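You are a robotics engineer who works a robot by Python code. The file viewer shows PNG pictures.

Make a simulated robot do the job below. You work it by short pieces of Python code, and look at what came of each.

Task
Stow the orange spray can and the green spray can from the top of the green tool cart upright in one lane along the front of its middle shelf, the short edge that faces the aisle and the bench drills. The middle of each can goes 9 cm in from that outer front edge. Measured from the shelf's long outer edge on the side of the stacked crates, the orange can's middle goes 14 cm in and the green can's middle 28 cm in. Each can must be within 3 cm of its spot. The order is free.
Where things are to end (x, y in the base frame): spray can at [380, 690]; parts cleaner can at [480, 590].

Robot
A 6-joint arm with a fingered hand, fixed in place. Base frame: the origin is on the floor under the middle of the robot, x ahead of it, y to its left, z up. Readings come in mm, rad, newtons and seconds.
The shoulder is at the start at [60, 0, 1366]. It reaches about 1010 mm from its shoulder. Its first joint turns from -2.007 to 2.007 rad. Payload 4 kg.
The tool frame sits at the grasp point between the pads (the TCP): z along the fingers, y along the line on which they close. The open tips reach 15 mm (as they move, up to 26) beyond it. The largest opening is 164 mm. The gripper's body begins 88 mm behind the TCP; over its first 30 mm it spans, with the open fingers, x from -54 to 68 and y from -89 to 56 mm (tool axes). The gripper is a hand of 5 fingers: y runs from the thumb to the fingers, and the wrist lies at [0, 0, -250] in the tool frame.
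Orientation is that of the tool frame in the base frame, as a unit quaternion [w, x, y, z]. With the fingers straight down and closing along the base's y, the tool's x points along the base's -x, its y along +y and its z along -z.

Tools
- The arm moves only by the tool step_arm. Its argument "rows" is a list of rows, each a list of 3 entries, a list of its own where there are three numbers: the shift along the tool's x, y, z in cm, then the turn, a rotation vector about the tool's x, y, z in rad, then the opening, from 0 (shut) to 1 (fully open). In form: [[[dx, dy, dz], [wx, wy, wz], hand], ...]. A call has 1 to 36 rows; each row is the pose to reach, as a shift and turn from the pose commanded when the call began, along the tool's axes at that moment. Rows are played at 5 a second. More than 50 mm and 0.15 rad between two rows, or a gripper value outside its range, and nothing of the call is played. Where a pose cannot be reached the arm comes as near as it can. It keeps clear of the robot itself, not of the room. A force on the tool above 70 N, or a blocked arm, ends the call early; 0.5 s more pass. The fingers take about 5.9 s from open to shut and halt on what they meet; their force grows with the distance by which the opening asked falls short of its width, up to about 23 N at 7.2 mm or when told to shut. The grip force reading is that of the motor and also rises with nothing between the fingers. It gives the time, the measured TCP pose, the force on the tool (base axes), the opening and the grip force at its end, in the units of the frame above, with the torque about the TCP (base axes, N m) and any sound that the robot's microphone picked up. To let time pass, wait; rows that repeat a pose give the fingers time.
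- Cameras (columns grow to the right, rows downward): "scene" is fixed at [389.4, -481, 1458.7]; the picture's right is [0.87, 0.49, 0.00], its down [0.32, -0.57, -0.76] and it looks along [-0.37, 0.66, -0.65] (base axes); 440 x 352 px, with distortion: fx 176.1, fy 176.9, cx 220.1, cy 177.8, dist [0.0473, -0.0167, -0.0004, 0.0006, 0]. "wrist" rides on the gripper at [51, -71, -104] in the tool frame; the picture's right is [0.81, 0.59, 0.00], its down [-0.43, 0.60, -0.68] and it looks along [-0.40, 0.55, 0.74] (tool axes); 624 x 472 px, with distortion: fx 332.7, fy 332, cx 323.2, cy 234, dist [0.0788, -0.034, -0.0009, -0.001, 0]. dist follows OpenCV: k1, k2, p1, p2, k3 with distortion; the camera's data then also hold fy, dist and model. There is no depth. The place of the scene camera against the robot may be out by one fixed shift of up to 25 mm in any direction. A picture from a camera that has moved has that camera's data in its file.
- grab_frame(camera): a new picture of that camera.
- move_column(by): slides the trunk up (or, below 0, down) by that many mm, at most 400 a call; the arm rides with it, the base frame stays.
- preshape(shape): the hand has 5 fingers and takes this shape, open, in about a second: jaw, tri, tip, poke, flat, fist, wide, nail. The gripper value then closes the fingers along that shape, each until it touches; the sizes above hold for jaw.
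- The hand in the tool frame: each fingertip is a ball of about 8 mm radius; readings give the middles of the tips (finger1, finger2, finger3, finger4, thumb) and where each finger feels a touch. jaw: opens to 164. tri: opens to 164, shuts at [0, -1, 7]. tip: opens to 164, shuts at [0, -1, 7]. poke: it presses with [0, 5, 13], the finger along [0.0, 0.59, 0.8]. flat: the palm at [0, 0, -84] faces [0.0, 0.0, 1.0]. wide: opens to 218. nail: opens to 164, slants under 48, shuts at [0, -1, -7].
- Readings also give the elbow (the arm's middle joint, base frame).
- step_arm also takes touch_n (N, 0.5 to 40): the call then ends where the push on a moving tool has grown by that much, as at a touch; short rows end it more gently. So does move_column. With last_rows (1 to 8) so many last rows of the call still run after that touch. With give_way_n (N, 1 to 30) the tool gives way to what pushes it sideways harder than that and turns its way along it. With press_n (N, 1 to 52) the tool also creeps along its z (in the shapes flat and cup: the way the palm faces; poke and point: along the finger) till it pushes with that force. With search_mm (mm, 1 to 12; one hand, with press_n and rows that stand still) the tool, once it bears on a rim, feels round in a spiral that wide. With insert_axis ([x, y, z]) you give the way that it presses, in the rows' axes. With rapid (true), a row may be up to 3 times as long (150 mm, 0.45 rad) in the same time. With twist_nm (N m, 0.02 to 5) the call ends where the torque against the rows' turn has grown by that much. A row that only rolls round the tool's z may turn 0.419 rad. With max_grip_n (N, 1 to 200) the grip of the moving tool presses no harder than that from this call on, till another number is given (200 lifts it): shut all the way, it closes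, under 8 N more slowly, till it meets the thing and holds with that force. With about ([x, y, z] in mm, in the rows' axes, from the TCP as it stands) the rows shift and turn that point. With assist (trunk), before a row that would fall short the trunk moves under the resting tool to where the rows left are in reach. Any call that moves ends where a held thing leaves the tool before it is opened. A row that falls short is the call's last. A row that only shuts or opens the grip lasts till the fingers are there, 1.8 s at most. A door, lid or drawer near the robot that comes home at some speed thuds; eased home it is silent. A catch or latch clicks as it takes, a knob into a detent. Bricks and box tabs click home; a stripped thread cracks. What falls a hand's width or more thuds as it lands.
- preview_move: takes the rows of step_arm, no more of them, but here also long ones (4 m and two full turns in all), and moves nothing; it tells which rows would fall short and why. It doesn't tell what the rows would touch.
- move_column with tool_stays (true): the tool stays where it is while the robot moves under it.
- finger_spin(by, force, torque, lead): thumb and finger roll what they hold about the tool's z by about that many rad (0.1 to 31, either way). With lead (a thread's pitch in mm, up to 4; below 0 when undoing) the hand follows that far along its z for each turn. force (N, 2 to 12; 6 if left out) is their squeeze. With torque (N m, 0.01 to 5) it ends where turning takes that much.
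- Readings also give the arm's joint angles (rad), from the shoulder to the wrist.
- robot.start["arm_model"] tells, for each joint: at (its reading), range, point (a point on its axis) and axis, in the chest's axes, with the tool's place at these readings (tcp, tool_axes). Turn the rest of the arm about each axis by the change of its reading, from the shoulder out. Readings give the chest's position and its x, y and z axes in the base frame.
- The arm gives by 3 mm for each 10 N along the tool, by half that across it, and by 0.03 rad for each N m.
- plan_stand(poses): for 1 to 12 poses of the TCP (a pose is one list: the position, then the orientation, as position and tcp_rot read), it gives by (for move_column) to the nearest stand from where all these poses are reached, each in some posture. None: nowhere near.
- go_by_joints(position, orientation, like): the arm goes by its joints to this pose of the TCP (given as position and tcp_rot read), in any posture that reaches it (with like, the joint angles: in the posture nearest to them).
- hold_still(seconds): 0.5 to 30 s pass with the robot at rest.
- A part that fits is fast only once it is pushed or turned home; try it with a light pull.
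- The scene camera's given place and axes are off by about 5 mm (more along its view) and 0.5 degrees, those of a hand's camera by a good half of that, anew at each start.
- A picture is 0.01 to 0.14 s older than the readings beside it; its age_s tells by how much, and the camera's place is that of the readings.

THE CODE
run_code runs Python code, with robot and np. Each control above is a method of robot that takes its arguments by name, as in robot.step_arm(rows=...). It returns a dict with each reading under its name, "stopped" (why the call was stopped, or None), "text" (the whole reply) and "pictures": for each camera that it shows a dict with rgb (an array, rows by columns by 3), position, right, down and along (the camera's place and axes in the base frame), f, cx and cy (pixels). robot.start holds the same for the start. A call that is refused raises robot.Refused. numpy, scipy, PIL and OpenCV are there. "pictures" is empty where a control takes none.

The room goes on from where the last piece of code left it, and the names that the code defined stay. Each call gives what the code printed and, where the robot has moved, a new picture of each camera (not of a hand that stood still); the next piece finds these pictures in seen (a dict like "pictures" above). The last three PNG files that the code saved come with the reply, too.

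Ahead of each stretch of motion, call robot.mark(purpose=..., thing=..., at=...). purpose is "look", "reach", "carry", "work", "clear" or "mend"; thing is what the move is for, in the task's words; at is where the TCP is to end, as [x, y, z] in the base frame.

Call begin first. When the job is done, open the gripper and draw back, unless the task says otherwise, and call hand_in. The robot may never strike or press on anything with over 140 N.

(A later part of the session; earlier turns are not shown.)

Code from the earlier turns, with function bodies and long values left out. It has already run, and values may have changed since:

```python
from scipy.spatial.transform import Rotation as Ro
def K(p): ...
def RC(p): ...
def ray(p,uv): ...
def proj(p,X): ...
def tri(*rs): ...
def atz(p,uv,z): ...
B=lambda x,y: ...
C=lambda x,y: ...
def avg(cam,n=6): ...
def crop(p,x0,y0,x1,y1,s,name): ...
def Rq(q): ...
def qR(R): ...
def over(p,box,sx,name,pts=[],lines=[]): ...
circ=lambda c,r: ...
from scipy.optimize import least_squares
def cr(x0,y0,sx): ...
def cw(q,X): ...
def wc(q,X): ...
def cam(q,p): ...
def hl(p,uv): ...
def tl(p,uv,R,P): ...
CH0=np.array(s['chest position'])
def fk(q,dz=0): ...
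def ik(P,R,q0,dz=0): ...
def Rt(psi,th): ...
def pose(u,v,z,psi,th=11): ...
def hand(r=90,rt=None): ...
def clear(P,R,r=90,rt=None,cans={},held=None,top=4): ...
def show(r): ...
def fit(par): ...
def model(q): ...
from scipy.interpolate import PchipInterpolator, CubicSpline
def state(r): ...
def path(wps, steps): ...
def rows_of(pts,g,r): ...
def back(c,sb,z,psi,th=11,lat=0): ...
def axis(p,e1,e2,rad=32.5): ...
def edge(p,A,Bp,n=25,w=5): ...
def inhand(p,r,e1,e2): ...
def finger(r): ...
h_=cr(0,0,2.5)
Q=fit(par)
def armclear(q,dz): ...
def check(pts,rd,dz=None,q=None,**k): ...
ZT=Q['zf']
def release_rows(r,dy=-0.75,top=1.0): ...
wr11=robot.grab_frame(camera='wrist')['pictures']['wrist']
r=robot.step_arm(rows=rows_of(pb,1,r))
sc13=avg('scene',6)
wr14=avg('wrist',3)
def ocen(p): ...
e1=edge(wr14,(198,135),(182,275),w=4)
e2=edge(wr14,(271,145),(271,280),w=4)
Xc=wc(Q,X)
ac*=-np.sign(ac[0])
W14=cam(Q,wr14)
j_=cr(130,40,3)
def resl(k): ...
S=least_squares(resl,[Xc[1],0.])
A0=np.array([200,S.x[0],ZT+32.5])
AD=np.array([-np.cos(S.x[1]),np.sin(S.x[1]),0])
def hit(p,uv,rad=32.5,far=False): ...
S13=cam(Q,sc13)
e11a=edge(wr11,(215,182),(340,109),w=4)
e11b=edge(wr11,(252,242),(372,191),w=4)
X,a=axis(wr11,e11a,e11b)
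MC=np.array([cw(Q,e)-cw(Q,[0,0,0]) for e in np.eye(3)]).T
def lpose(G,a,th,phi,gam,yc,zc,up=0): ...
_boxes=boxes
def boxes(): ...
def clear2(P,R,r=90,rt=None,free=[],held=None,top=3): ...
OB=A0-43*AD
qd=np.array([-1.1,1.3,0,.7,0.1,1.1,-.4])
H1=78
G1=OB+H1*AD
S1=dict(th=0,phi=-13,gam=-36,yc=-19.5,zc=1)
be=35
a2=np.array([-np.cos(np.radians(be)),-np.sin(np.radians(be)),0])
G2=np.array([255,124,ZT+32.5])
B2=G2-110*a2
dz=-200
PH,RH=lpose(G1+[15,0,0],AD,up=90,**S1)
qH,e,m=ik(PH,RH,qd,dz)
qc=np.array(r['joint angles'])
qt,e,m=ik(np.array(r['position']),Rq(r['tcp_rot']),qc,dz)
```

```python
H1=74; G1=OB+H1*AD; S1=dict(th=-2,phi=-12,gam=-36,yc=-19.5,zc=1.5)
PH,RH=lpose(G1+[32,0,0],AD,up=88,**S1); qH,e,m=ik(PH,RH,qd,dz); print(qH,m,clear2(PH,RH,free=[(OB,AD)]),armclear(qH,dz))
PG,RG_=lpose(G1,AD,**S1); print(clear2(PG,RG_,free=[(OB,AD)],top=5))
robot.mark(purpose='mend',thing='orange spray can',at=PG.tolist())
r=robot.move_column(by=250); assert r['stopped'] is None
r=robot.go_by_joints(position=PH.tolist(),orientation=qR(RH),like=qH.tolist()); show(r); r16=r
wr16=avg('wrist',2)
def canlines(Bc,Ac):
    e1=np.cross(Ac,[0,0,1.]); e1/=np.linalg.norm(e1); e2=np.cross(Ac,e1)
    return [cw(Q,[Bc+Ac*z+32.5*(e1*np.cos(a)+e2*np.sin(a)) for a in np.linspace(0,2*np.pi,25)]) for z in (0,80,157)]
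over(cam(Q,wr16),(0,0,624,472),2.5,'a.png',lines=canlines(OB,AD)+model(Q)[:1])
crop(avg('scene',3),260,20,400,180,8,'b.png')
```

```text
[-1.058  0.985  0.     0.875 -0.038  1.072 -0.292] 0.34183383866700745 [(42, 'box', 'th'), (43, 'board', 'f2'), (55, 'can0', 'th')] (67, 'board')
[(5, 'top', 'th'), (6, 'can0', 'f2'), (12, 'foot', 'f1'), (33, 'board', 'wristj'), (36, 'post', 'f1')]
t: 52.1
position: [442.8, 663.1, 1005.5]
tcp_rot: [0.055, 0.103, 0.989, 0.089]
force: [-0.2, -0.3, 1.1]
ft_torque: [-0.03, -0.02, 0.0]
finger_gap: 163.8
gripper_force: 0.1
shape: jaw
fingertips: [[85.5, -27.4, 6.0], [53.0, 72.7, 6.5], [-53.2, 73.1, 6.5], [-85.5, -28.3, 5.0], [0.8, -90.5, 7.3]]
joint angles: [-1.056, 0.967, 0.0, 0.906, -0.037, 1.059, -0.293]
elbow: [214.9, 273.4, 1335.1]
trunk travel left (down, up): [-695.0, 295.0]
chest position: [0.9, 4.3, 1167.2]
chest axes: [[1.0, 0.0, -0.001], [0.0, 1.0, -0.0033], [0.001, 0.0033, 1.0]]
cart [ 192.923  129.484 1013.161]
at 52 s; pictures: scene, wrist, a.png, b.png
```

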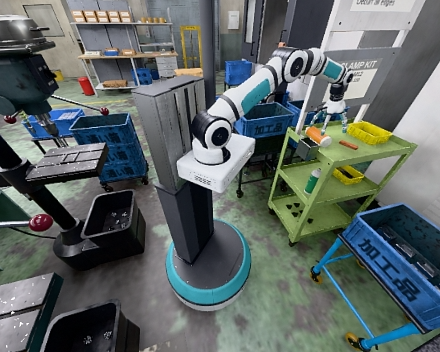

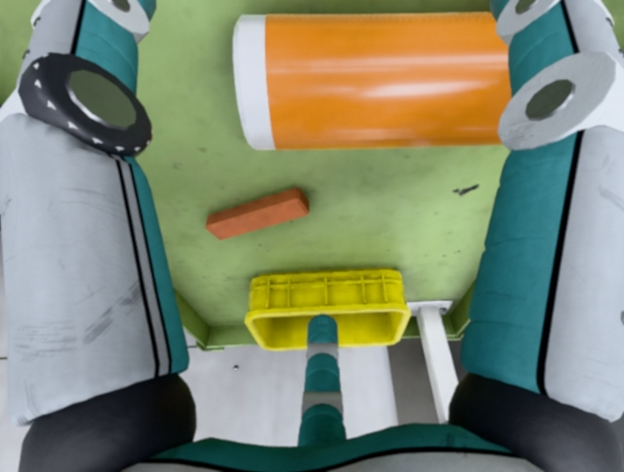

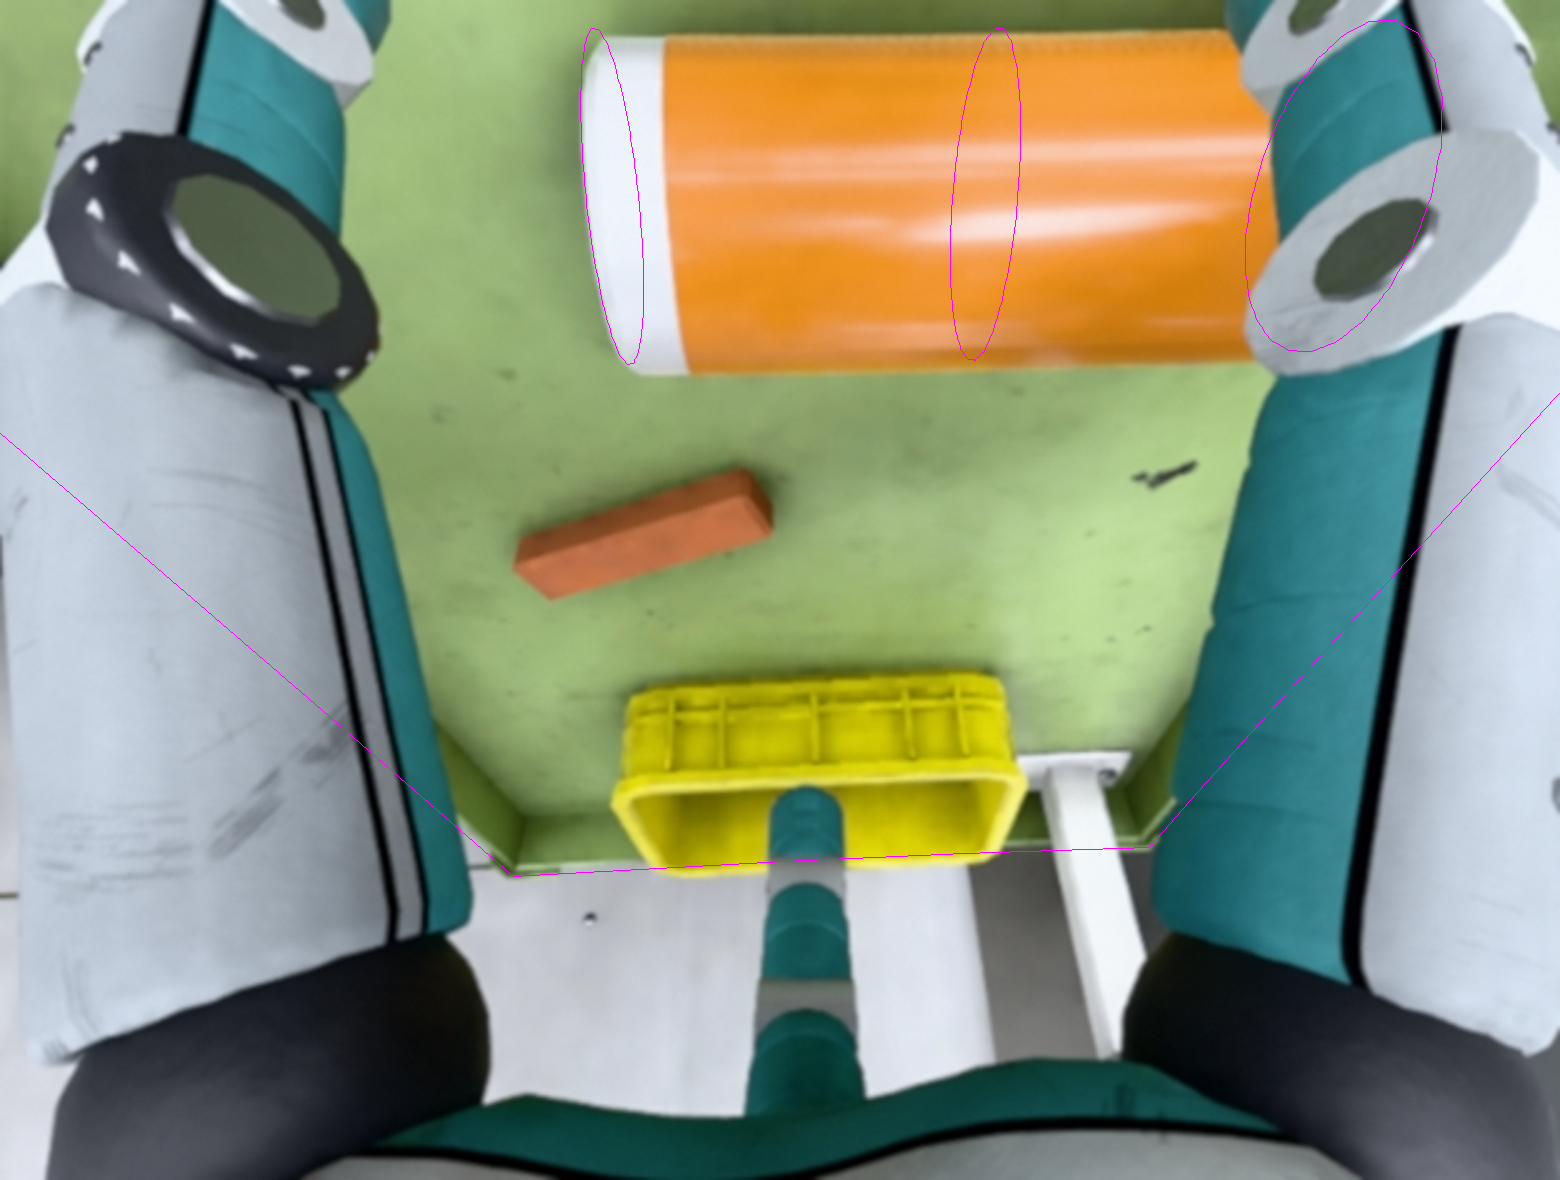

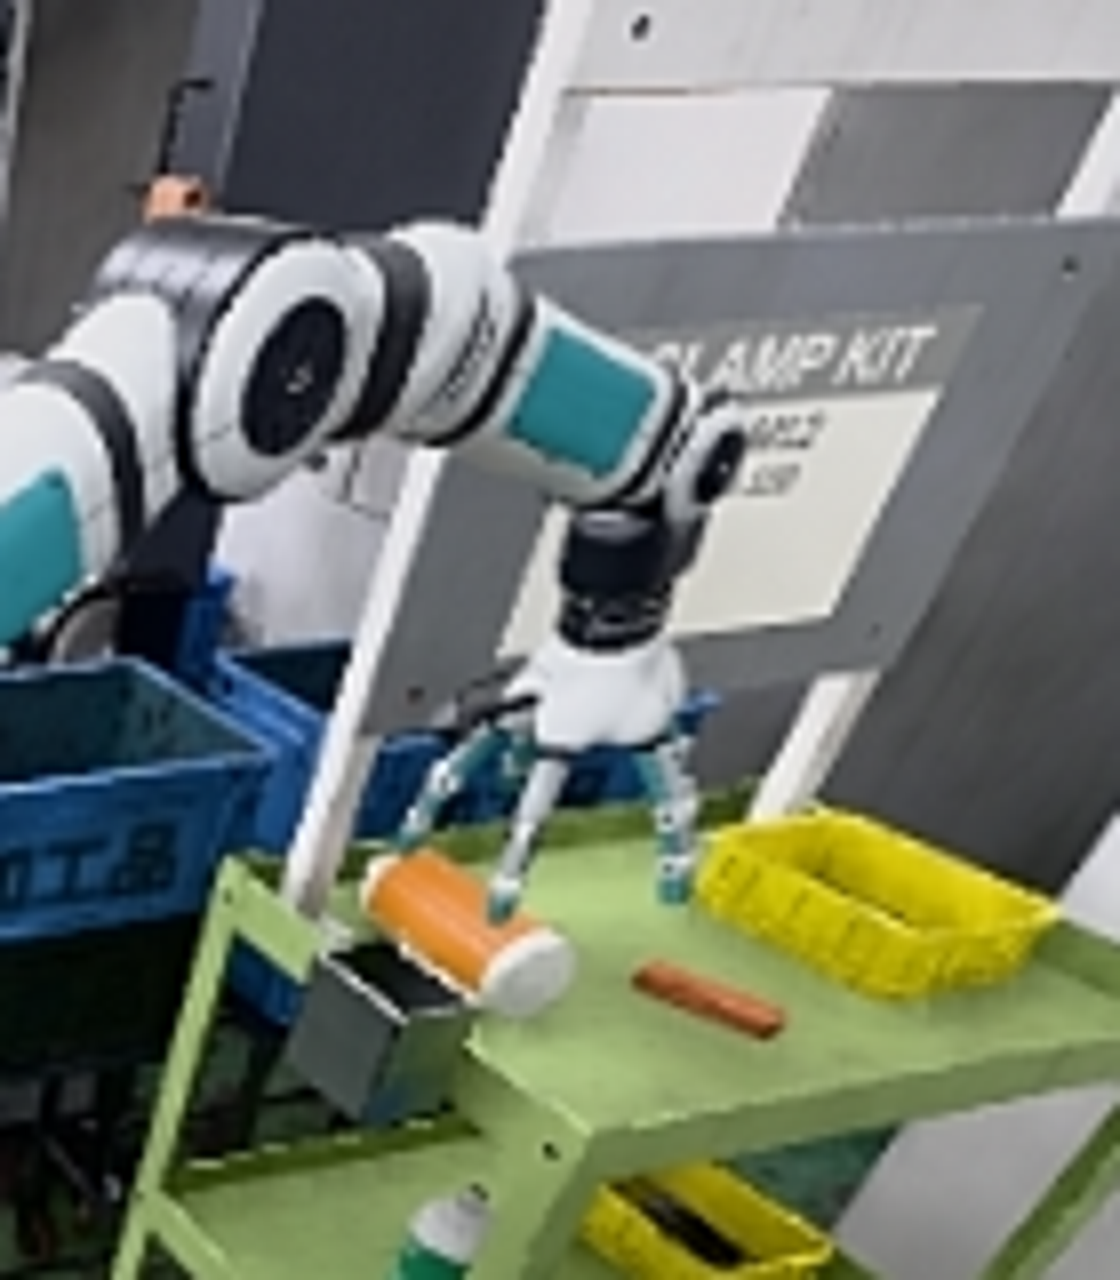

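```python
def lyingfit(p,uvs,Bc,Ac):
    c=cam(Q,p); n0=np.cross([0,0,1.],Ac)
    def mk(k): return Bc+n0*k[0],Ac*np.cos(k[1])+n0*np.sin(k[1])
    def f(k):
        b,a=mk(k); A=cw(Q,b); t=MC@a; out=[]
        for uv in uvs:
            o,d=ray(c,uv); n=np.cross(d,t); n/=np.linalg.norm(n); out.append(abs((A-o)@n)-32.5)
        return out
    S=least_squares(f,[0,0.]); print('lying',S.x[0],np.degrees(S.x[1]),S.fun); return mk(S.x)
OB,AD=lyingfit(wr16,edge(wr16,(245,15),(485,12),w=3)+edge(wr16,(258,149),(495,145),w=3),OB,AD); print(OB,AD)
def gpath(wps,steps):
    R0_=wps[0][1]; W=np.array([np.r_[P,300*Ro.from_matrix(R0_.T@R).as_rotvec()] for P,R in wps])
    L=lambda X:np.maximum(np.linalg.norm(np.diff(X[:,:3],axis=0),axis=1),np.linalg.norm(np.diff(X[:,3:],axis=0),axis=1))
    S=np.r_[0,np.cumsum(L(W))]; f=PchipInterpolator(S,W); ss=np.linspace(0,S[-1],2000)
    T=np.r_[0,np.cumsum(L(f(ss))/np.interp(ss[1:],S,steps))]; n=int(np.ceil(T[-1]))
    return [(x[:3],R0_@Ro.from_rotvec(x[3:]/300).as_matrix()) for x in f(np.interp(np.linspace(0,T[-1],n+1)[1:],T,ss))]
cur=lambda r:(np.array(r['position']),Rq(r['tcp_rot']))
def grows(ps,g,base):
    Pc,Rc=base; return [[(Rc.T@(P-Pc)/10).tolist(),Ro.from_matrix(Rc.T@R).as_rotvec().tolist(),float(gi)] for (P,R),gi in zip(ps,np.broadcast_to(g,len(ps)))]
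def gcheck(ps,rd,**k):
    q=np.array(rd['joint angles']); dz=rd['chest position'][2]-CH0[2]; lo=99
    for P,R in ps:
        q,e,m=ik(P,R,q,dz); c=clear2(P,R,**k); lo=min(lo,c[0][0]); print(wc(Q,P).round(),'lim',round(m,2),round(e,3),c,armclear(q,dz))
    return lo
H1=77; G1=OB+H1*AD
ps=gpath([cur(r),lpose(G1+[12,0,0],AD,up=40,**S1),lpose(G1,AD,**S1)],[14,16,6])
assert gcheck(ps,r,free=[(OB,AD)])>=4
robot.mark(purpose='mend',thing='orange spray can',at=ps[-1][0].tolist())
r=robot.step_arm(rows=grows(ps,1,(PH,RH))); show(r); r17=r; print('err',Rq(r['tcp_rot']).T@(cur(r)[0]-ps[-1][0]))
wr17=robot.grab_frame(camera='wrist')['pictures']['wrist']
over(cam(Q,wr17),(0,0,624,472),2,'a.png',lines=canlines(OB,AD))
assert r['stopped'] is None and 'touch' not in r and np.linalg.norm(r['force'])<3
Z3=[0,0,0]
r=robot.step_arm(rows=[[Z3,Z3,.7],[Z3,Z3,.4],[Z3,Z3,.1],[Z3,Z3,0]],max_grip_n=16); show(r); r18=r
```

```text
edge [-0.7  0.5] mad 0.21
edge [ 1.  -1.8] mad 0.13
lying -2.1791685027399375 0.22934403608267323 [0.56  0.33  0.736 0.348]
[243.055 111.562 913.487] [-0.999  0.051  0.   ]
[197. 117. 994.] lim 0.34 0.0 [(39, 'board', 'f2'), (39, 'box', 'th'), (46, 'can0', 'th')] (60, 'board')
[191. 120. 981.] lim 0.35 0.0 [(36, 'can0', 'th'), (38, 'board', 'f2'), (38, 'box', 'th')] (54, 'board')
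[184. 123. 968.] lim 0.35 0.0 [(26, 'can0', 'f2'), (35, 'board', 'f2'), (40, 'box', 'th')] (47, 'board')
[179. 127. 955.] lim 0.35 0.0 [(17, 'can0', 'f2'), (37, 'board', 'f2'), (41, 'top', 'th')] (42, 'board')
[174. 129. 943.] lim 0.35 0.0 [(11, 'can0', 'f2'), (29, 'top', 'th'), (33, 'foot', 'f1')] (37, 'board')
[171. 131. 933.] lim 0.35 0.0 [(8, 'can0', 'f2'), (19, 'top', 'th'), (24, 'foot', 'f1')] (34, 'board')
[169. 133. 925.] lim 0.35 0.0 [(6, 'can0', 'f2'), (11, 'top', 'th'), (16, 'foot', 'f1')] (32, 'board')
[167. 134. 919.] lim 0.35 0.0 [(5, 'top', 'th'), (6, 'can0', 'f2'), (10, 'foot', 'f1')] (30, 'board')
t: 54.1
position: [431.5, 704.0, 920.2]
tcp_rot: [0.055, 0.103, 0.989, 0.089]
force: [-0.1, -0.1, 0.0]
ft_torque: [0.0, 0.03, -0.02]
finger_gap: 163.8
gripper_force: 0.0
shape: jaw
fingertips: [[85.5, -27.4, 6.0], [53.0, 72.7, 6.5], [-53.2, 73.1, 6.5], [-85.5, -28.3, 5.0], [0.8, -90.5, 7.3]]
joint angles: [-1.096, 1.206, 0.0, 0.686, -0.045, 1.042, -0.248]
elbow: [218.5, 301.1, 1255.8]
joints allow a turn about the tool's z of: [3.142, -2.618]
trunk travel left (down, up): [-695.0, 295.0]
chest position: [1.0, 4.7, 1167.2]
chest axes: [[1.0, 0.0, -0.001], [0.0, 1.0, -0.0036], [0.001, 0.0036, 1.0]]
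cart [156.069 150.515 927.861]
err [-0.181  1.015 -1.008]
t: 57.5
position: [430.9, 703.1, 918.0]
tcp_rot: [0.057, 0.104, 0.989, 0.088]
force: [-1.4, -0.1, -1.2]
mean force: [-0.08, -0.15, -0.12]
ft_torque: [-0.01, -0.08, -0.03]
finger_gap: 95.9
gripper_force: 15.6
shape: jaw
fingertips: [[56.4, -19.5, 6.5], [24.1, 46.4, 6.2], [-17.0, 22.8, 2.0], [-50.6, -7.6, 6.6], [-0.1, -62.2, 7.4]]
touch: [[52.5, -15.4, 7.6], [26.7, 43.7, 5.7], -, [-47.3, -11.9, 6.4], [-3.3, -58.1, 2.9]]
joint angles: [-1.098, 1.206, 0.0, 0.686, -0.047, 1.04, -0.246]
elbow: [218.7, 305.1, 1255.3]
joints allow a turn about the tool's z of: [3.142, -2.618]
trunk travel left (down, up): [-695.0, 295.0]
chest position: [1.6, 4.8, 1167.1]
chest axes: [[1.0, 0.0, -0.0012], [0.0, 1.0, -0.0038], [0.0012, 0.0038, 1.0]]
cart [156.285 149.473 925.631]
at 58 s; pictures: scene, wrist, a.png
```

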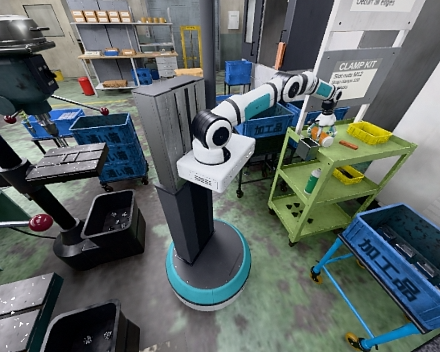

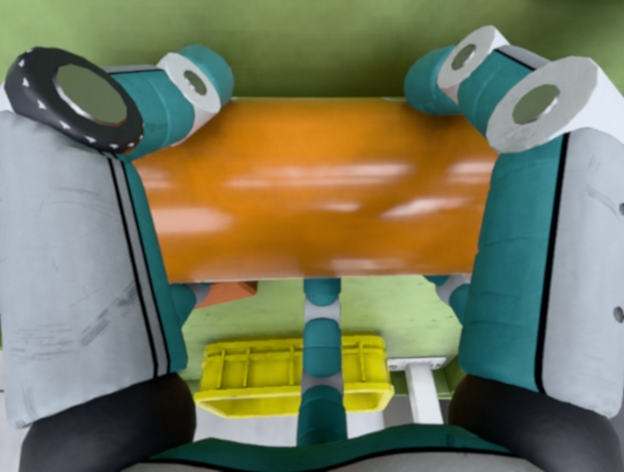

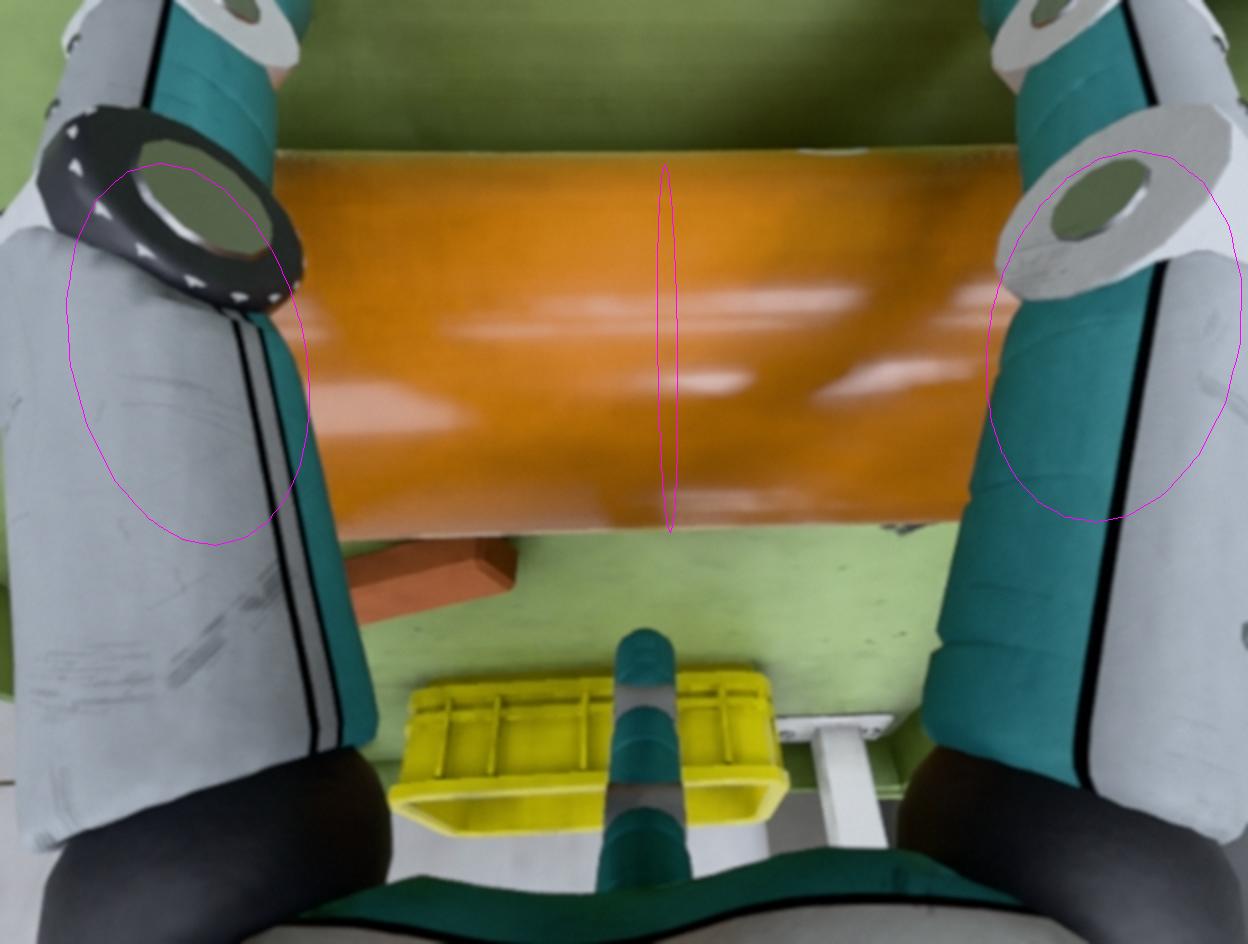

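```python
wr18=seen['wrist']
OB1,AD1=lyingfit(wr18,edge(wr18,(238,98),(400,97),w=3)+edge(wr18,(180,283),(465,274),w=3),OB,AD)
Pc,Rc=cur(r); held=(Rc.T@(cw(Q,OB1)-Pc),Rc.T@MC@AD1); print(held)
ang=np.arctan2(np.cross(AD1,a2)[2],AD1@a2); print(np.degrees(ang))
def mv(f,up):
    R=Ro.from_euler('z',ang*f).as_matrix()@Rc; G=(OB1+H1*AD1)*(1-f)+(B2+H1*a2)*f+[0,0,up]
    return cw(Q,G)-R@(held[0]+H1*held[1]),R
ps=gpath([(Pc,Rc),mv(0.02,12),mv(.5,20),mv(.98,13),mv(1,-0.5)],[5,12,22,12,3.5])
gcheck(ps,r,r=58,held=held)
print(robot.preview_move(rows=grows(ps,0,cur(r)))['text'])
assert all(c[0]>8 for P,R in ps[1:] for c in clear2(P,R,r=58,held=held) if c[1]!='top')
robot.mark(purpose='mend',thing='orange spray can',at=ps[-1][0].tolist())
r=robot.step_arm(rows=grows(ps,0,cur(r))); show(r); r19=r; print(cur(r)[0]-ps[-1][0])
```

```text
edge [-1.3  1.2] mad 0.17
edge [ 0.1 -1.7] mad 0.29
lying -6.439156485967727 0.25261736259078293 [0.979 0.039 1.374 0.464]
(array([-55.366, -55.148,  -0.523]), array([0.815, 0.578, 0.031]))
37.67467192946326
[168. 134. 924.] lim 0.34 0.0 [(6, 'top', 'can'), (22, 'foot', 'can'), (30, 'board', 'wristj')] (30, 'board')
[172. 135. 932.] lim 0.33 0.0 [(14, 'top', 'can'), (26, 'foot', 'can'), (29, 'post', 'can')] (36, 'board')
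[179. 136. 934.] lim 0.34 0.0 [(16, 'top', 'can'), (27, 'foot', 'can'), (30, 'post', 'can')] (45, 'board')
[188. 138. 936.] lim 0.34 0.0 [(18, 'top', 'can'), (26, 'foot', 'can'), (34, 'post', 'can')] (56, 'board')
[197. 140. 937.] lim 0.34 0.0 [(19, 'top', 'can'), (25, 'foot', 'can'), (40, 'post', 'can')] (69, 'board')
[207. 142. 938.] lim 0.34 0.0 [(20, 'top', 'can'), (31, 'foot', 'can'), (38, 'post', 'can')] (82, 'board')
[218. 144. 938.] lim 0.34 0.0 [(20, 'top', 'can'), (40, 'foot', 'can'), (43, 'post', 'can')] (96, 'board')
[230. 146. 938.] lim 0.33 0.0 [(20, 'top', 'can'), (44, 'foot', 'can'), (53, 'post', 'can')] (111, 'board')
[240. 147. 937.] lim 0.32 0.0 [(19, 'top', 'can'), (51, 'foot', 'can'), (52, 'stick', 'f3')] (124, 'board')
[250. 149. 937.] lim 0.31 0.0 [(19, 'top', 'can'), (51, 'stick', 'can'), (59, 'box', 'f1')] (137, 'board')
[259. 150. 935.] lim 0.3 0.0 [(18, 'top', 'can'), (48, 'stick', 'can'), (59, 'toplip', 'can')] (148, 'board')
[267. 152. 934.] lim 0.29 0.0 [(16, 'top', 'can'), (46, 'stick', 'can'), (55, 'toplipR', 'can')] (158, 'board')
[273. 153. 929.] lim 0.28 0.0 [(11, 'top', 'can'), (43, 'stick', 'f4'), (49, 'toplipR', 'can')] (166, 'board')
[274. 153. 922.] lim 0.28 0.0 [(4, 'top', 'can'), (39, 'stick', 'f4'), (48, 'toplipR', 'can')] (167, 'board')
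[275. 153. 918.] lim 0.29 0.0 [(0, 'top', 'can'), (38, 'stick', 'f4'), (47, 'toplipR', 'can')] (167, 'box')
every row is in reach
fingertips at the last pose, as now bent (base frame): [[480.0, 601.0, 903.0], [480.0, 673.0, 919.0], [527.0, 669.0, 923.0], [571.0, 658.0, 916.0], [549.0, 588.0, 900.0]]
t: 61.7
position: [520.4, 640.8, 918.3]
tcp_rot: [0.024, -0.223, 0.969, 0.101]
force: [-0.3, -0.5, -3.5]
ft_torque: [0.06, 0.0, -0.01]
finger_gap: 95.8
gripper_force: 15.3
shape: jaw
fingertips: [[56.2, -19.2, 6.9], [23.9, 47.0, 5.9], [-17.0, 22.8, 2.0], [-50.6, -7.6, 6.6], [0.5, -63.0, 6.4]]
touch: [[54.2, -15.5, 6.6], [26.8, 42.4, 4.2], -, [-48.7, -12.5, 4.8], [-2.8, -57.6, 4.2]]
joint angles: [-0.906, 1.232, 0.0, 0.635, 0.143, 1.108, -1.173]
elbow: [271.8, 273.5, 1247.7]
joints allow a turn about the tool's z of: [4.189, -1.745]
trunk travel left (down, up): [-695.0, 295.0]
chest position: [2.1, 4.4, 1167.1]
chest axes: [[1.0, 0.0, -0.0017], [0.0, 1.0, -0.0035], [0.0017, 0.0035, 1.0]]
cart [256.361 158.551 925.916]
[-0.502  0.265  0.8  ]
at 62 s; pictures: scene, wrist
```

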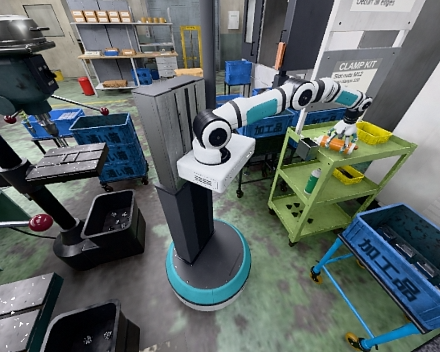

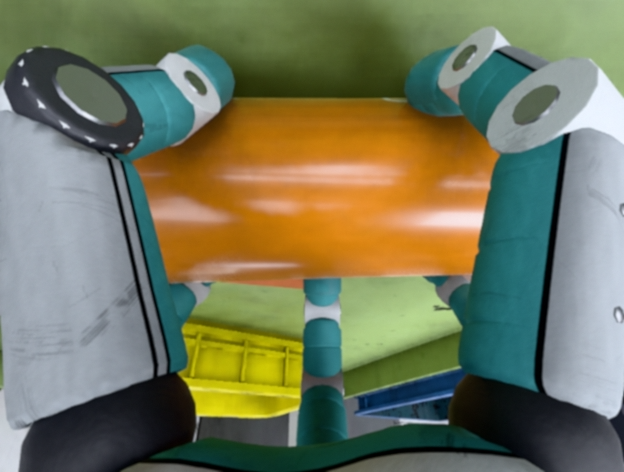

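```python
Pc,Rc=cur(r); side=MC@np.cross(a2,[0,0,1.]); print(wc(Q,Pc+side)-wc(Q,Pc))
P0_=Pc+[0,0,-2]
rel=[(P0_,Rc)]*3+[(P0_+side*7*min(1,k/6),Rc) for k in range(1,8)]
gs=[.1,.4,.6]+[.68,.72,.76,.8,.85,.9,1]
r=robot.step_arm(rows=grows(rel,gs,(Pc,Rc))); show(r); r20=r
wr20=robot.grab_frame(camera='wrist')['pictures']['wrist']
over(cam(Q,wr20),(0,0,624,472),2,'a.png',lines=canlines(B2,a2))
assert 'touch' not in r
S2=dict(th=8,phi=0,gam=0,yc=19,zc=0)
Pc,Rc=cur(r); PH2,RH2=lpose(G2,a2,up=68,**S2)
ps=gpath([(Pc,Rc),(Pc-Rc[:,2]*45,Rc),(Pc-Rc[:,2]*70+MC@a2*8,Rc@Ro.from_rotvec(Ro.from_matrix(Rc.T@RH2).as_rotvec()*.15).as_matrix()),(PH2,RH2)],[8,18,28,24])
assert gcheck(ps,r,free=[(B2,a2)])>=2
robot.mark(purpose='mend',thing='orange spray can',at=lpose(G2,a2,**S2)[0].tolist())
r=robot.step_arm(rows=grows(ps,1,(Pc,Rc))); show(r); r21=r
wr21=robot.grab_frame(camera='wrist')['pictures']['wrist']
over(cam(Q,wr21),(0,0,624,472),2,'b.png',lines=canlines(B2,a2))
over(cam(Q,avg('scene',3)),(285,95,385,175),12,'c.png',lines=canlines(B2,a2))
```

```text
[-0.574  0.819  0.   ]
t: 64.9
position: [521.5, 648.9, 915.7]
tcp_rot: [0.023, -0.223, 0.969, 0.101]
force: [0.3, 0.3, 1.1]
ft_torque: [-0.01, 0.0, 0.01]
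finger_gap: 164.2
gripper_force: 0.1
shape: jaw
fingertips: [[86.0, -28.2, 7.1], [52.8, 71.9, 5.4], [-53.0, 73.5, 7.9], [-85.9, -28.0, 6.5], [0.8, -89.9, 6.5]]
joint angles: [-0.909, 1.29, 0.0, 0.534, 0.14, 1.152, -1.161]
elbow: [272.5, 278.7, 1228.9]
joints allow a turn about the tool's z of: [4.189, -1.745]
trunk travel left (down, up): [-695.0, 295.0]
chest position: [0.5, 4.5, 1167.5]
chest axes: [[1.0, 0.0, -0.0015], [0.0, 1.0, -0.0032], [0.0015, 0.0032, 1.0]]
cart [251.436 165.079 923.326]
[271. 158. 924.] lim 0.23 0.0 [(7, 'can0', 'f4'), (11, 'top', 'th'), (26, 'stick', 'f4')] (164, 'board')
[273. 156. 935.] lim 0.23 0.0 [(9, 'can0', 'f4'), (21, 'top', 'th'), (35, 'stick', 'f4')] (166, 'board')
[274. 154. 948.] lim 0.22 0.0 [(12, 'can0', 'f4'), (34, 'top', 'th'), (45, 'toplipR', 'th')] (168, 'board')
[276. 152. 964.] lim 0.21 0.0 [(20, 'can0', 'f4'), (47, 'toplipR', 'th'), (50, 'top', 'th')] (169, 'board')
[274. 147. 982.] lim 0.21 0.0 [(30, 'can0', 'f4'), (50, 'box', 'f1'), (60, 'toplipR', 'th')] (160, 'board')
[271. 140. 984.] lim 0.22 0.0 [(29, 'can0', 'f4'), (45, 'box', 'f1'), (58, 'toplip', 'f1')] (148, 'board')
[269. 133. 984.] lim 0.23 0.0 [(28, 'can0', 'f4'), (40, 'box', 'f1'), (55, 'toplip', 'f1')] (137, 'board')
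[267. 126. 984.] lim 0.23 0.0 [(28, 'can0', 'f4'), (35, 'box', 'f1'), (52, 'toplip', 'f1')] (126, 'board')
[264. 120. 984.] lim 0.22 0.0 [(31, 'can0', 'f4'), (32, 'box', 'f1'), (49, 'toplip', 'f1')] (115, 'board')
[262. 114. 983.] lim 0.21 0.0 [(29, 'box', 'f1'), (32, 'can0', 'f1'), (47, 'toplip', 'f1')] (105, 'board')
[260. 108. 982.] lim 0.19 0.0 [(26, 'box', 'f1'), (31, 'can0', 'f1'), (45, 'toplip', 'f1')] (96, 'board')
[258. 103. 981.] lim 0.16 0.0 [(24, 'box', 'f1'), (31, 'can0', 'f1'), (42, 'toplip', 'f1')] (87, 'board')
t: 67.7
position: [474.1, 614.8, 982.0]
tcp_rot: [0.072, 0.084, 0.994, -0.002]
force: [-1.0, -0.2, -0.4]
ft_torque: [0.02, -0.02, -0.04]
finger_gap: 164.2
gripper_force: 0.0
shape: jaw
fingertips: [[86.0, -28.2, 7.1], [52.8, 71.9, 5.4], [-53.0, 73.5, 7.9], [-85.9, -28.0, 6.5], [0.8, -89.9, 6.5]]
joint angles: [-1.023, 1.04, 0.0, 0.826, -0.14, 1.216, -0.333]
elbow: [225.8, 274.6, 1310.8]
joints allow a turn about the tool's z of: [3.316, -2.618]
trunk travel left (down, up): [-695.0, 295.0]
chest position: [-0.0, 4.6, 1167.5]
chest axes: [[1.0, 0.0, -0.001], [0.0, 1.0, -0.0033], [0.001, 0.0033, 1.0]]
cart [247.918 117.725 986.121]
at 68 s; pictures: scene, wrist, a.png, b.png, c.png
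```

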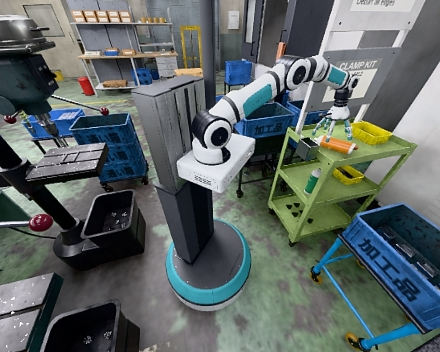

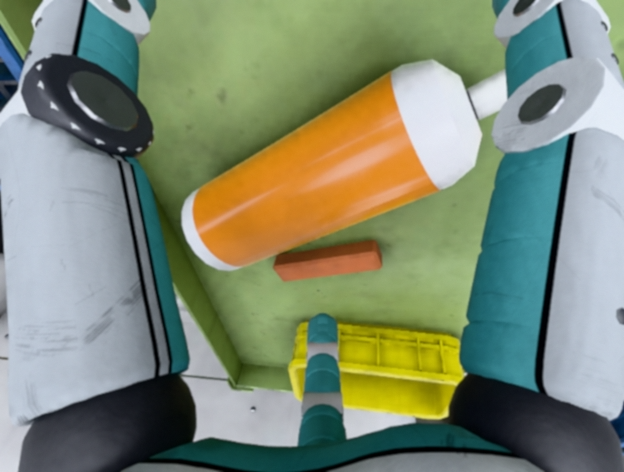

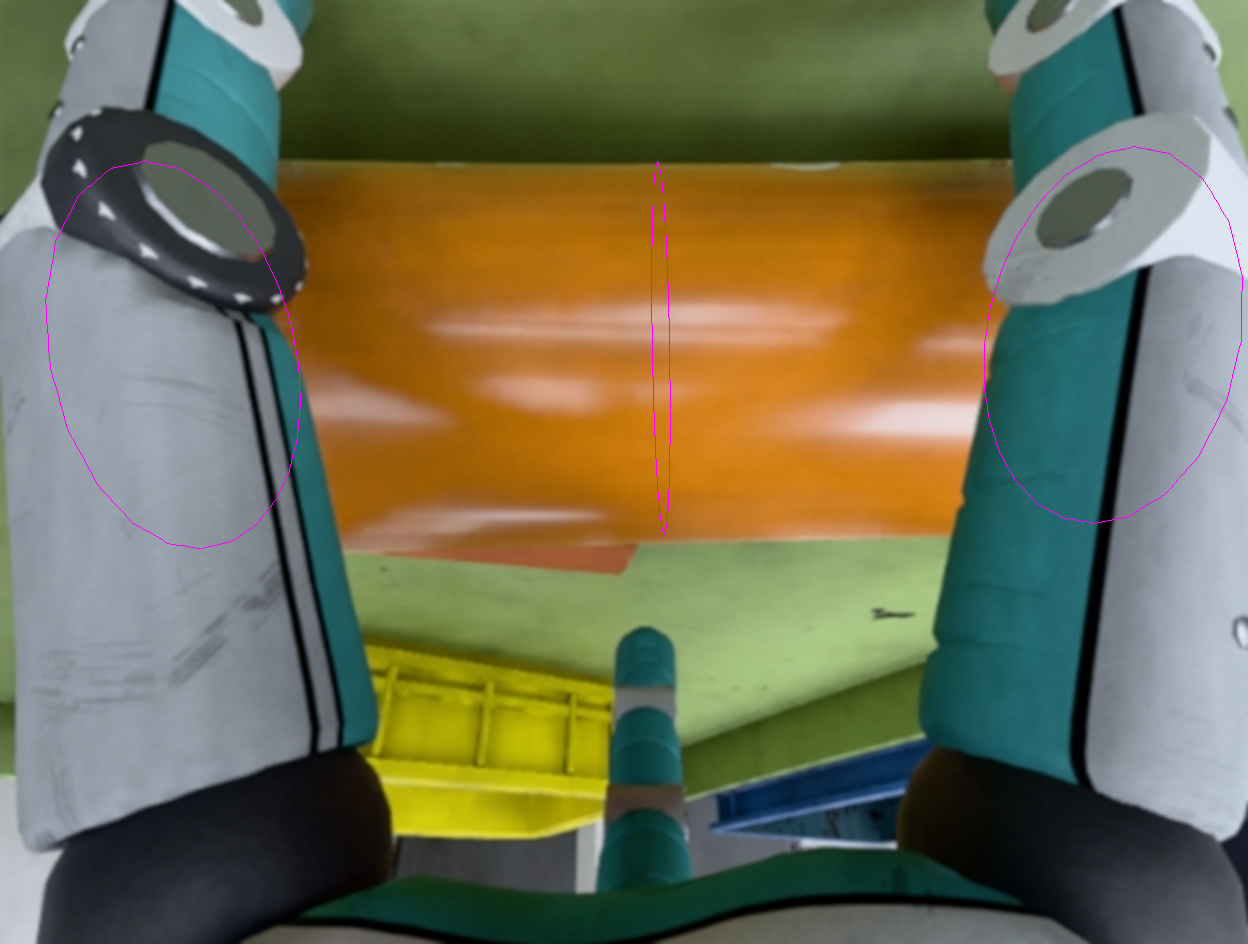

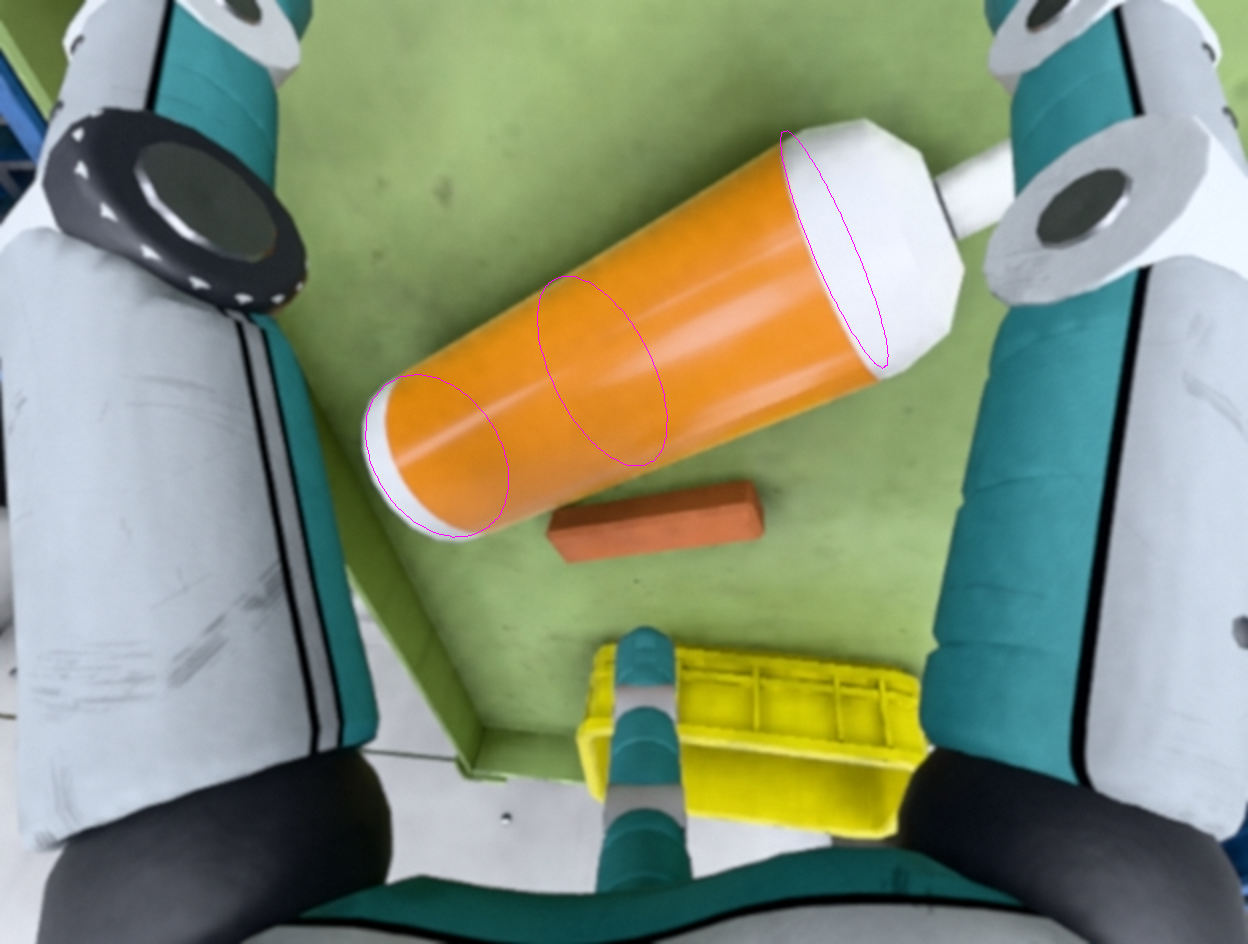

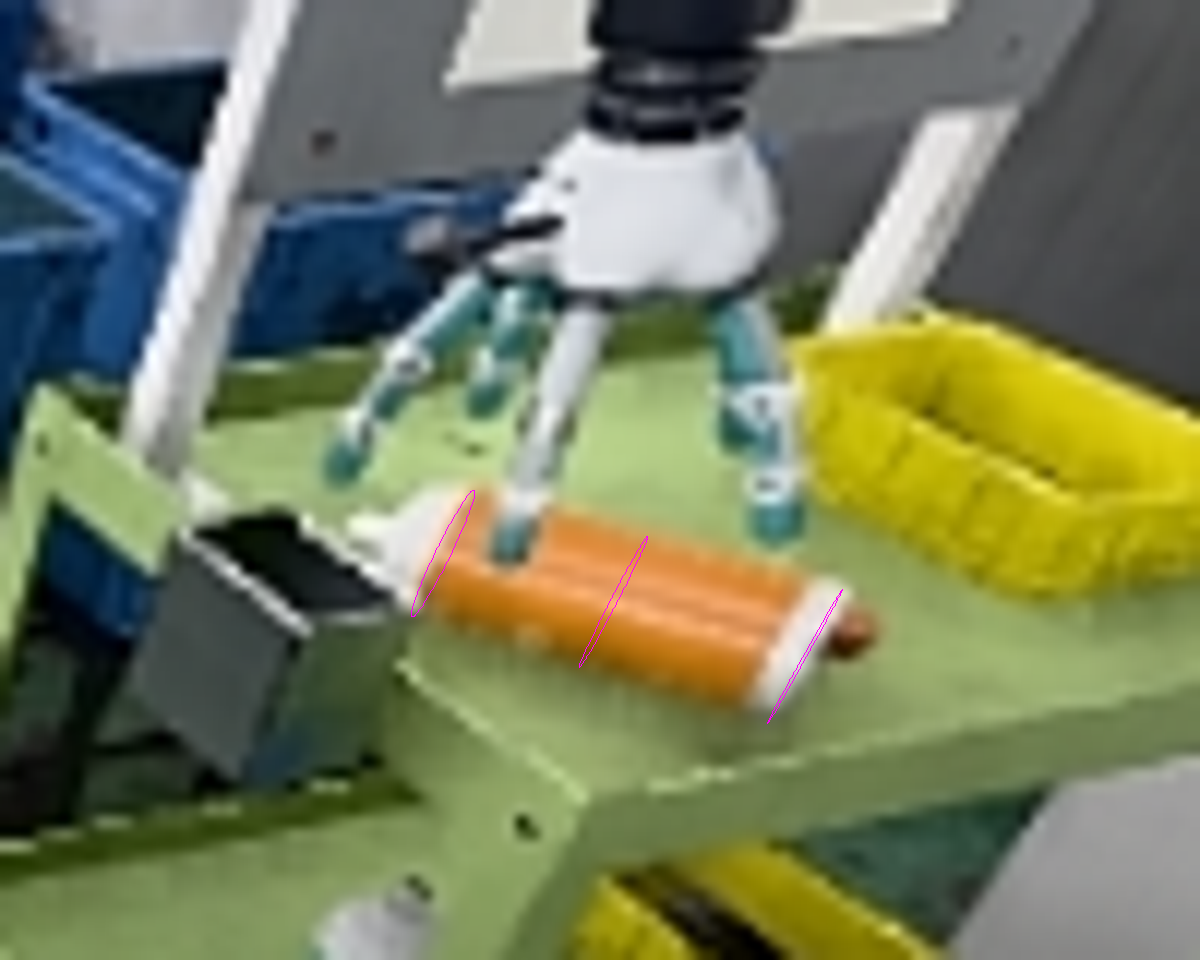

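```python
p=seen['wrist']
B3,a3=lyingfit(p,edge(p,(205,186),(385,74),w=3)+edge(p,(245,266),(435,192),w=3),B2,a2)
G3=B3+112*a3; S2=dict(th=8,phi=0,gam=0,yc=19,zc=-0.5)
ps=gpath([cur(r),lpose(G3,a3,up=30,**dict(S2,yc=21)),lpose(G3,a3,**S2)],[12,15,5])
assert gcheck(ps,r,free=[(B3,a3)])>=4
robot.mark(purpose='mend',thing='orange spray can',at=ps[-1][0].tolist())
r=robot.step_arm(rows=grows(ps,1,cur(r))); r22=r; err=Rq(r['tcp_rot']).T@(cur(r)[0]-ps[-1][0]); print('err',err,r['force'],r.get('touch'))
assert r['stopped'] is None and 'touch' not in r and np.linalg.norm(r['force'])<3
r=robot.step_arm(rows=[[[0,.2,0],Z3,.7],[[0,.2,0],Z3,.6],[[0,.3,.2],Z3,.4],[[0,.3,.2],Z3,.15],[[0,.3,.2],Z3,0],[[0,.3,.2],Z3,0]],max_grip_n=20); show(r); r23=r
```

```text
edge [-1.8  1.8] mad 0.14
edge [ 0.4 -0.1] mad 0.06
lying -0.6626113589538487 -0.7284436422992213 [0.886 0.648 1.072 0.82 ]
[260. 102. 971.] lim 0.19 0.0 [(21, 'box', 'f1'), (25, 'can0', 'f2'), (34, 'toplip', 'f1')] (88, 'board')
[260. 103. 959.] lim 0.2 0.0 [(18, 'can0', 'f2'), (20, 'box', 'th'), (26, 'toplip', 'f1')] (88, 'board')
[260. 105. 947.] lim 0.21 0.0 [(13, 'can0', 'f2'), (21, 'box', 'th'), (22, 'toplip', 'f1')] (89, 'board')
[261. 106. 934.] lim 0.22 0.0 [(11, 'can0', 'f2'), (19, 'toplip', 'th'), (22, 'box', 'th')] (89, 'board')
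[262. 107. 925.] lim 0.23 0.0 [(9, 'can0', 'f4'), (16, 'top', 'f1'), (19, 'toplip', 'th')] (90, 'board')
[262. 108. 918.] lim 0.24 0.0 [(7, 'can0', 'f4'), (9, 'top', 'f1'), (20, 'toplip', 'th')] (91, 'board')
[263. 109. 913.] lim 0.24 0.0 [(4, 'top', 'f1'), (6, 'can0', 'f4'), (21, 'toplip', 'th')] (91, 'board')
err [-0.703  1.027  0.993] [-0.4, -0.9, -0.1] None
t: 81.8
position: [482.9, 621.6, 911.1]
tcp_rot: [0.072, 0.091, 0.993, -0.007]
force: [-0.6, 1.2, 0.0]
mean force: [-0.53, 0.58, -0.05]
ft_torque: [0.01, -0.25, 0.09]
finger_gap: 82.6
gripper_force: 19.8
shape: jaw
fingertips: [[37.8, -22.1, 3.7], [29.5, 47.1, 6.6], [-31.9, 49.2, 7.6], [-37.1, -22.5, 4.2], [-0.2, -41.9, 3.5]]
touch: [[44.1, -19.7, -4.7], [30.0, 42.1, 5.8], [-33.3, 44.9, 7.3], [-36.8, -17.4, 3.8], -]
joint angles: [-1.018, 1.185, 0.0, 0.738, -0.145, 1.166, -0.319]
elbow: [241.2, 290.0, 1264.6]
joints allow a turn about the tool's z of: [3.316, -2.618]
trunk travel left (down, up): [-695.0, 295.0]
chest position: [0.1, 4.7, 1167.5]
chest axes: [[1.0, 0.0, -0.0011], [0.0, 1.0, -0.0034], [0.0011, 0.0034, 1.0]]
cart [249.577 128.955 915.042]
at 82 s; pictures: scene, wrist
```

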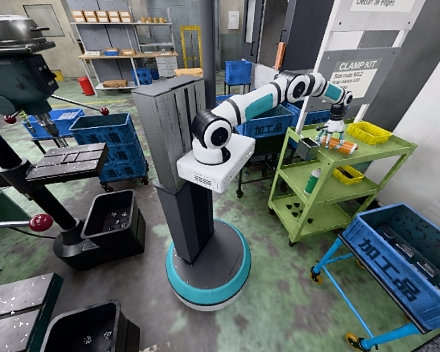

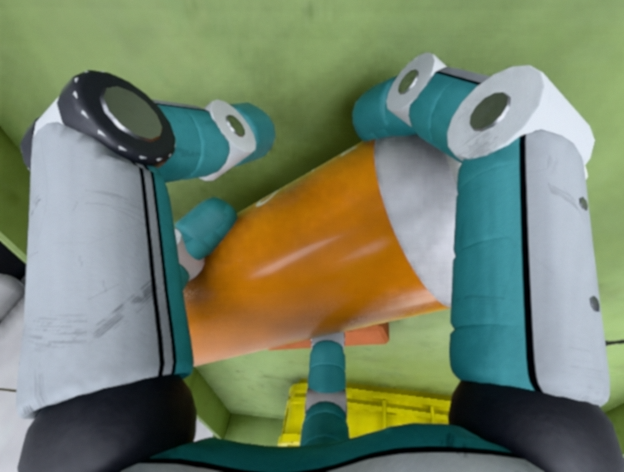

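```python
wr23=avg('wrist',2); crop(wr23,100,40,520,400,3,'a.png')
e1=edge(wr23,(245,208),(360,143),w=3); e2=edge(wr23,(200,365),(440,308),w=3)
Xt,at=inhand(wr23,r,e1,e2)
B4,a4=lyingfit(wr23,e1+e2,B3,a3); Pc,Rc=cur(r); held=(Rc.T@(cw(Q,B4)-Pc),Rc.T@MC@a4); print(held,held[0]-held[1]*held[0][0]/held[1][0],-held[0][0]/held[1][0])
GP=np.array([0,12.,-4])
LIFT=(Pc+MC@[0,-25,95],Rc); qL,e,m=ik(*LIFT,r['joint angles'],dz); print(qL,m)
for OUT in ([140,-105,1060,14,8],[150,-125,1000,14,8],[150,-125,1100,14,8]):
    qO,e,m=ik(*pose(*OUT),[-1.2,.6,0,2.3,0,-1,1.5],dz); print(OUT,qO,m)
    for t in np.linspace(0,1,11):
        q=qL+(qO-qL)*t; P,R,_=fk(q,dz); print(round(t,1),wc(Q,P).round(0),clear2(P,R,r=58,rt=42,held=held,top=2),armclear(q,dz))
```

```text
edge [-0.2 -1. ] mad 0.04
edge [-0.5  1.5] mad 0.34
axis in tool [ 0.    11.415 -6.037] [ 0.986 -0.038 -0.16 ] cart [254.18  121.704 917.065] tilt u,v deg [-46.016 -34.125]
lying -2.789294051822904 1.8648070048598935 [0.787 0.767 0.667 1.947]
(array([-110.276,   17.516,   13.658]), array([ 0.989, -0.031, -0.144])) [ 0.    14.074 -2.424] 111.49537956988028
[-1.027  0.984  0.     0.867 -0.143  1.243 -0.318] 0.17058443374305887
[140, -105, 1060, 14, 8] [-1.434  0.452  0.     2.368  0.441 -1.137  1.434] 0.19800616578172647
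0.0 [ 261.   88. 1006.] [(50, 'box', 'f1'), (73, 'toplip', 'f1')] (88, 'board')
0.1 [212.  93. 987.] [(48, 'box', 'th'), (54, 'post', 'can')] (65, 'board')
0.2 [167.  91. 974.] [(11, 'post', 'can'), (28, 'board', 'f2')] (47, 'board')
0.3 [128.  83. 968.] [(-9, 'post', 'f1'), (4, 'board', 'f2')] (43, 'board')
0.4 [ 98.  69. 967.] [(-10, 'post', 'f1'), (-9, 'board', 'f2')] (58, 'board')
0.5 [ 77.  51. 971.] [(-11, 'board', 'f2'), (-2, 'post', 'f2')] (87, 'board')
0.6 [ 67.  29. 980.] [(-10, 'board', 'f2'), (-6, 'post', 'f2')] (126, 'board')
0.7 [ 68.   2. 994.] [(-1, 'board', 'f2'), (0, 'post', 'can')] (156, 'box')
0.8 [  79.  -29. 1011.] [(5, 'toplip', 'can'), (18, 'board', 'can')] (179, 'box')
0.9 [ 100.  -64. 1033.] [(37, 'toplip', 'can'), (41, 'box', 'can')] (210, 'box')
1.0 [ 127. -104. 1059.] [(43, 'box', 'can'), (75, 'toplip', 'can')] (248, 'box')
[150, -125, 1000, 14, 8] [-1.447  0.622  0.     2.38   0.426 -1.304  1.513] 0.11021878611860969
0.0 [ 261.   88. 1006.] [(50, 'box', 'f1'), (73, 'toplip', 'f1')] (88, 'board')
0.1 [212.  93. 975.] [(39, 'box', 'th'), (53, 'post', 'can')] (64, 'board')
0.2 [166.  91. 950.] [(9, 'post', 'can'), (21, 'box', 'th')] (45, 'board')
0.3 [127.  81. 933.] [(-10, 'post', 'f1'), (2, 'top', 'can')] (42, 'board')
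0.4 [ 97.  65. 922.] [(-10, 'toplip', 'th'), (-9, 'post', 'f1')] (59, 'board')
0.5 [ 78.  45. 919.] [(-10, 'toplip', 'f4'), (-9, 'top', 'f4')] (91, 'board')
0.6 [ 71.  20. 921.] [(-9, 'top', 'f4'), (-9, 'toplip', 'f4')] (102, 'box')
0.7 [ 74. -10. 931.] [(-4, 'toplip', 'f3'), (0, 'post', 'can')] (122, 'box')
0.8 [ 88. -43. 946.] [(11, 'toplip', 'can'), (17, 'top', 'can')] (155, 'box')
0.9 [110. -81. 969.] [(33, 'box', 'f3'), (51, 'toplip', 'can')] (197, 'box')
1.0 [ 137. -124.  999.] [(48, 'box', 'can'), (89, 'top', 'can')] (244, 'box')
[150, -125, 1100, 14, 8] [-1.447  0.293  0.     2.45   0.472 -1.07   1.392] 0.11572113852253985
0.0 [ 261.   88. 1006.] [(50, 'box', 'f1'), (73, 'toplip', 'f1')] (88, 'board')
0.1 [212.  91. 995.] [(53, 'box', 'th'), (53, 'post', 'can')] (65, 'board')
0.2 [166.  87. 989.] [(7, 'post', 'can'), (26, 'board', 'f2')] (48, 'board')
0.3 [126.  76. 990.] [(-10, 'post', 'f1'), (-1, 'board', 'f1')] (47, 'board')
0.4 [ 96.  60. 995.] [(-11, 'board', 'f2'), (-9, 'post', 'f1')] (64, 'board')
0.5 [  75.   40. 1005.] [(-12, 'board', 'f2'), (-8, 'post', 'f2')] (97, 'board')
0.6 [  67.   15. 1018.] [(-10, 'board', 'f2'), (-9, 'post', 'f2')] (139, 'board')
0.7 [  69.  -13. 1034.] [(0, 'board', 'f2'), (2, 'post', 'can')] (186, 'board')
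0.8 [  82.  -46. 1053.] [(36, 'board', 'can'), (36, 'post', 'can')] (217, 'box')
0.9 [ 106.  -83. 1075.] [(46, 'box', 'can'), (73, 'toplip', 'can')] (248, 'box')
1.0 [ 137. -124. 1099.] [(62, 'box', 'can'), (113, 'toplip', 'can')] (284, 'box')
at 84 s; pictures: a.png
```

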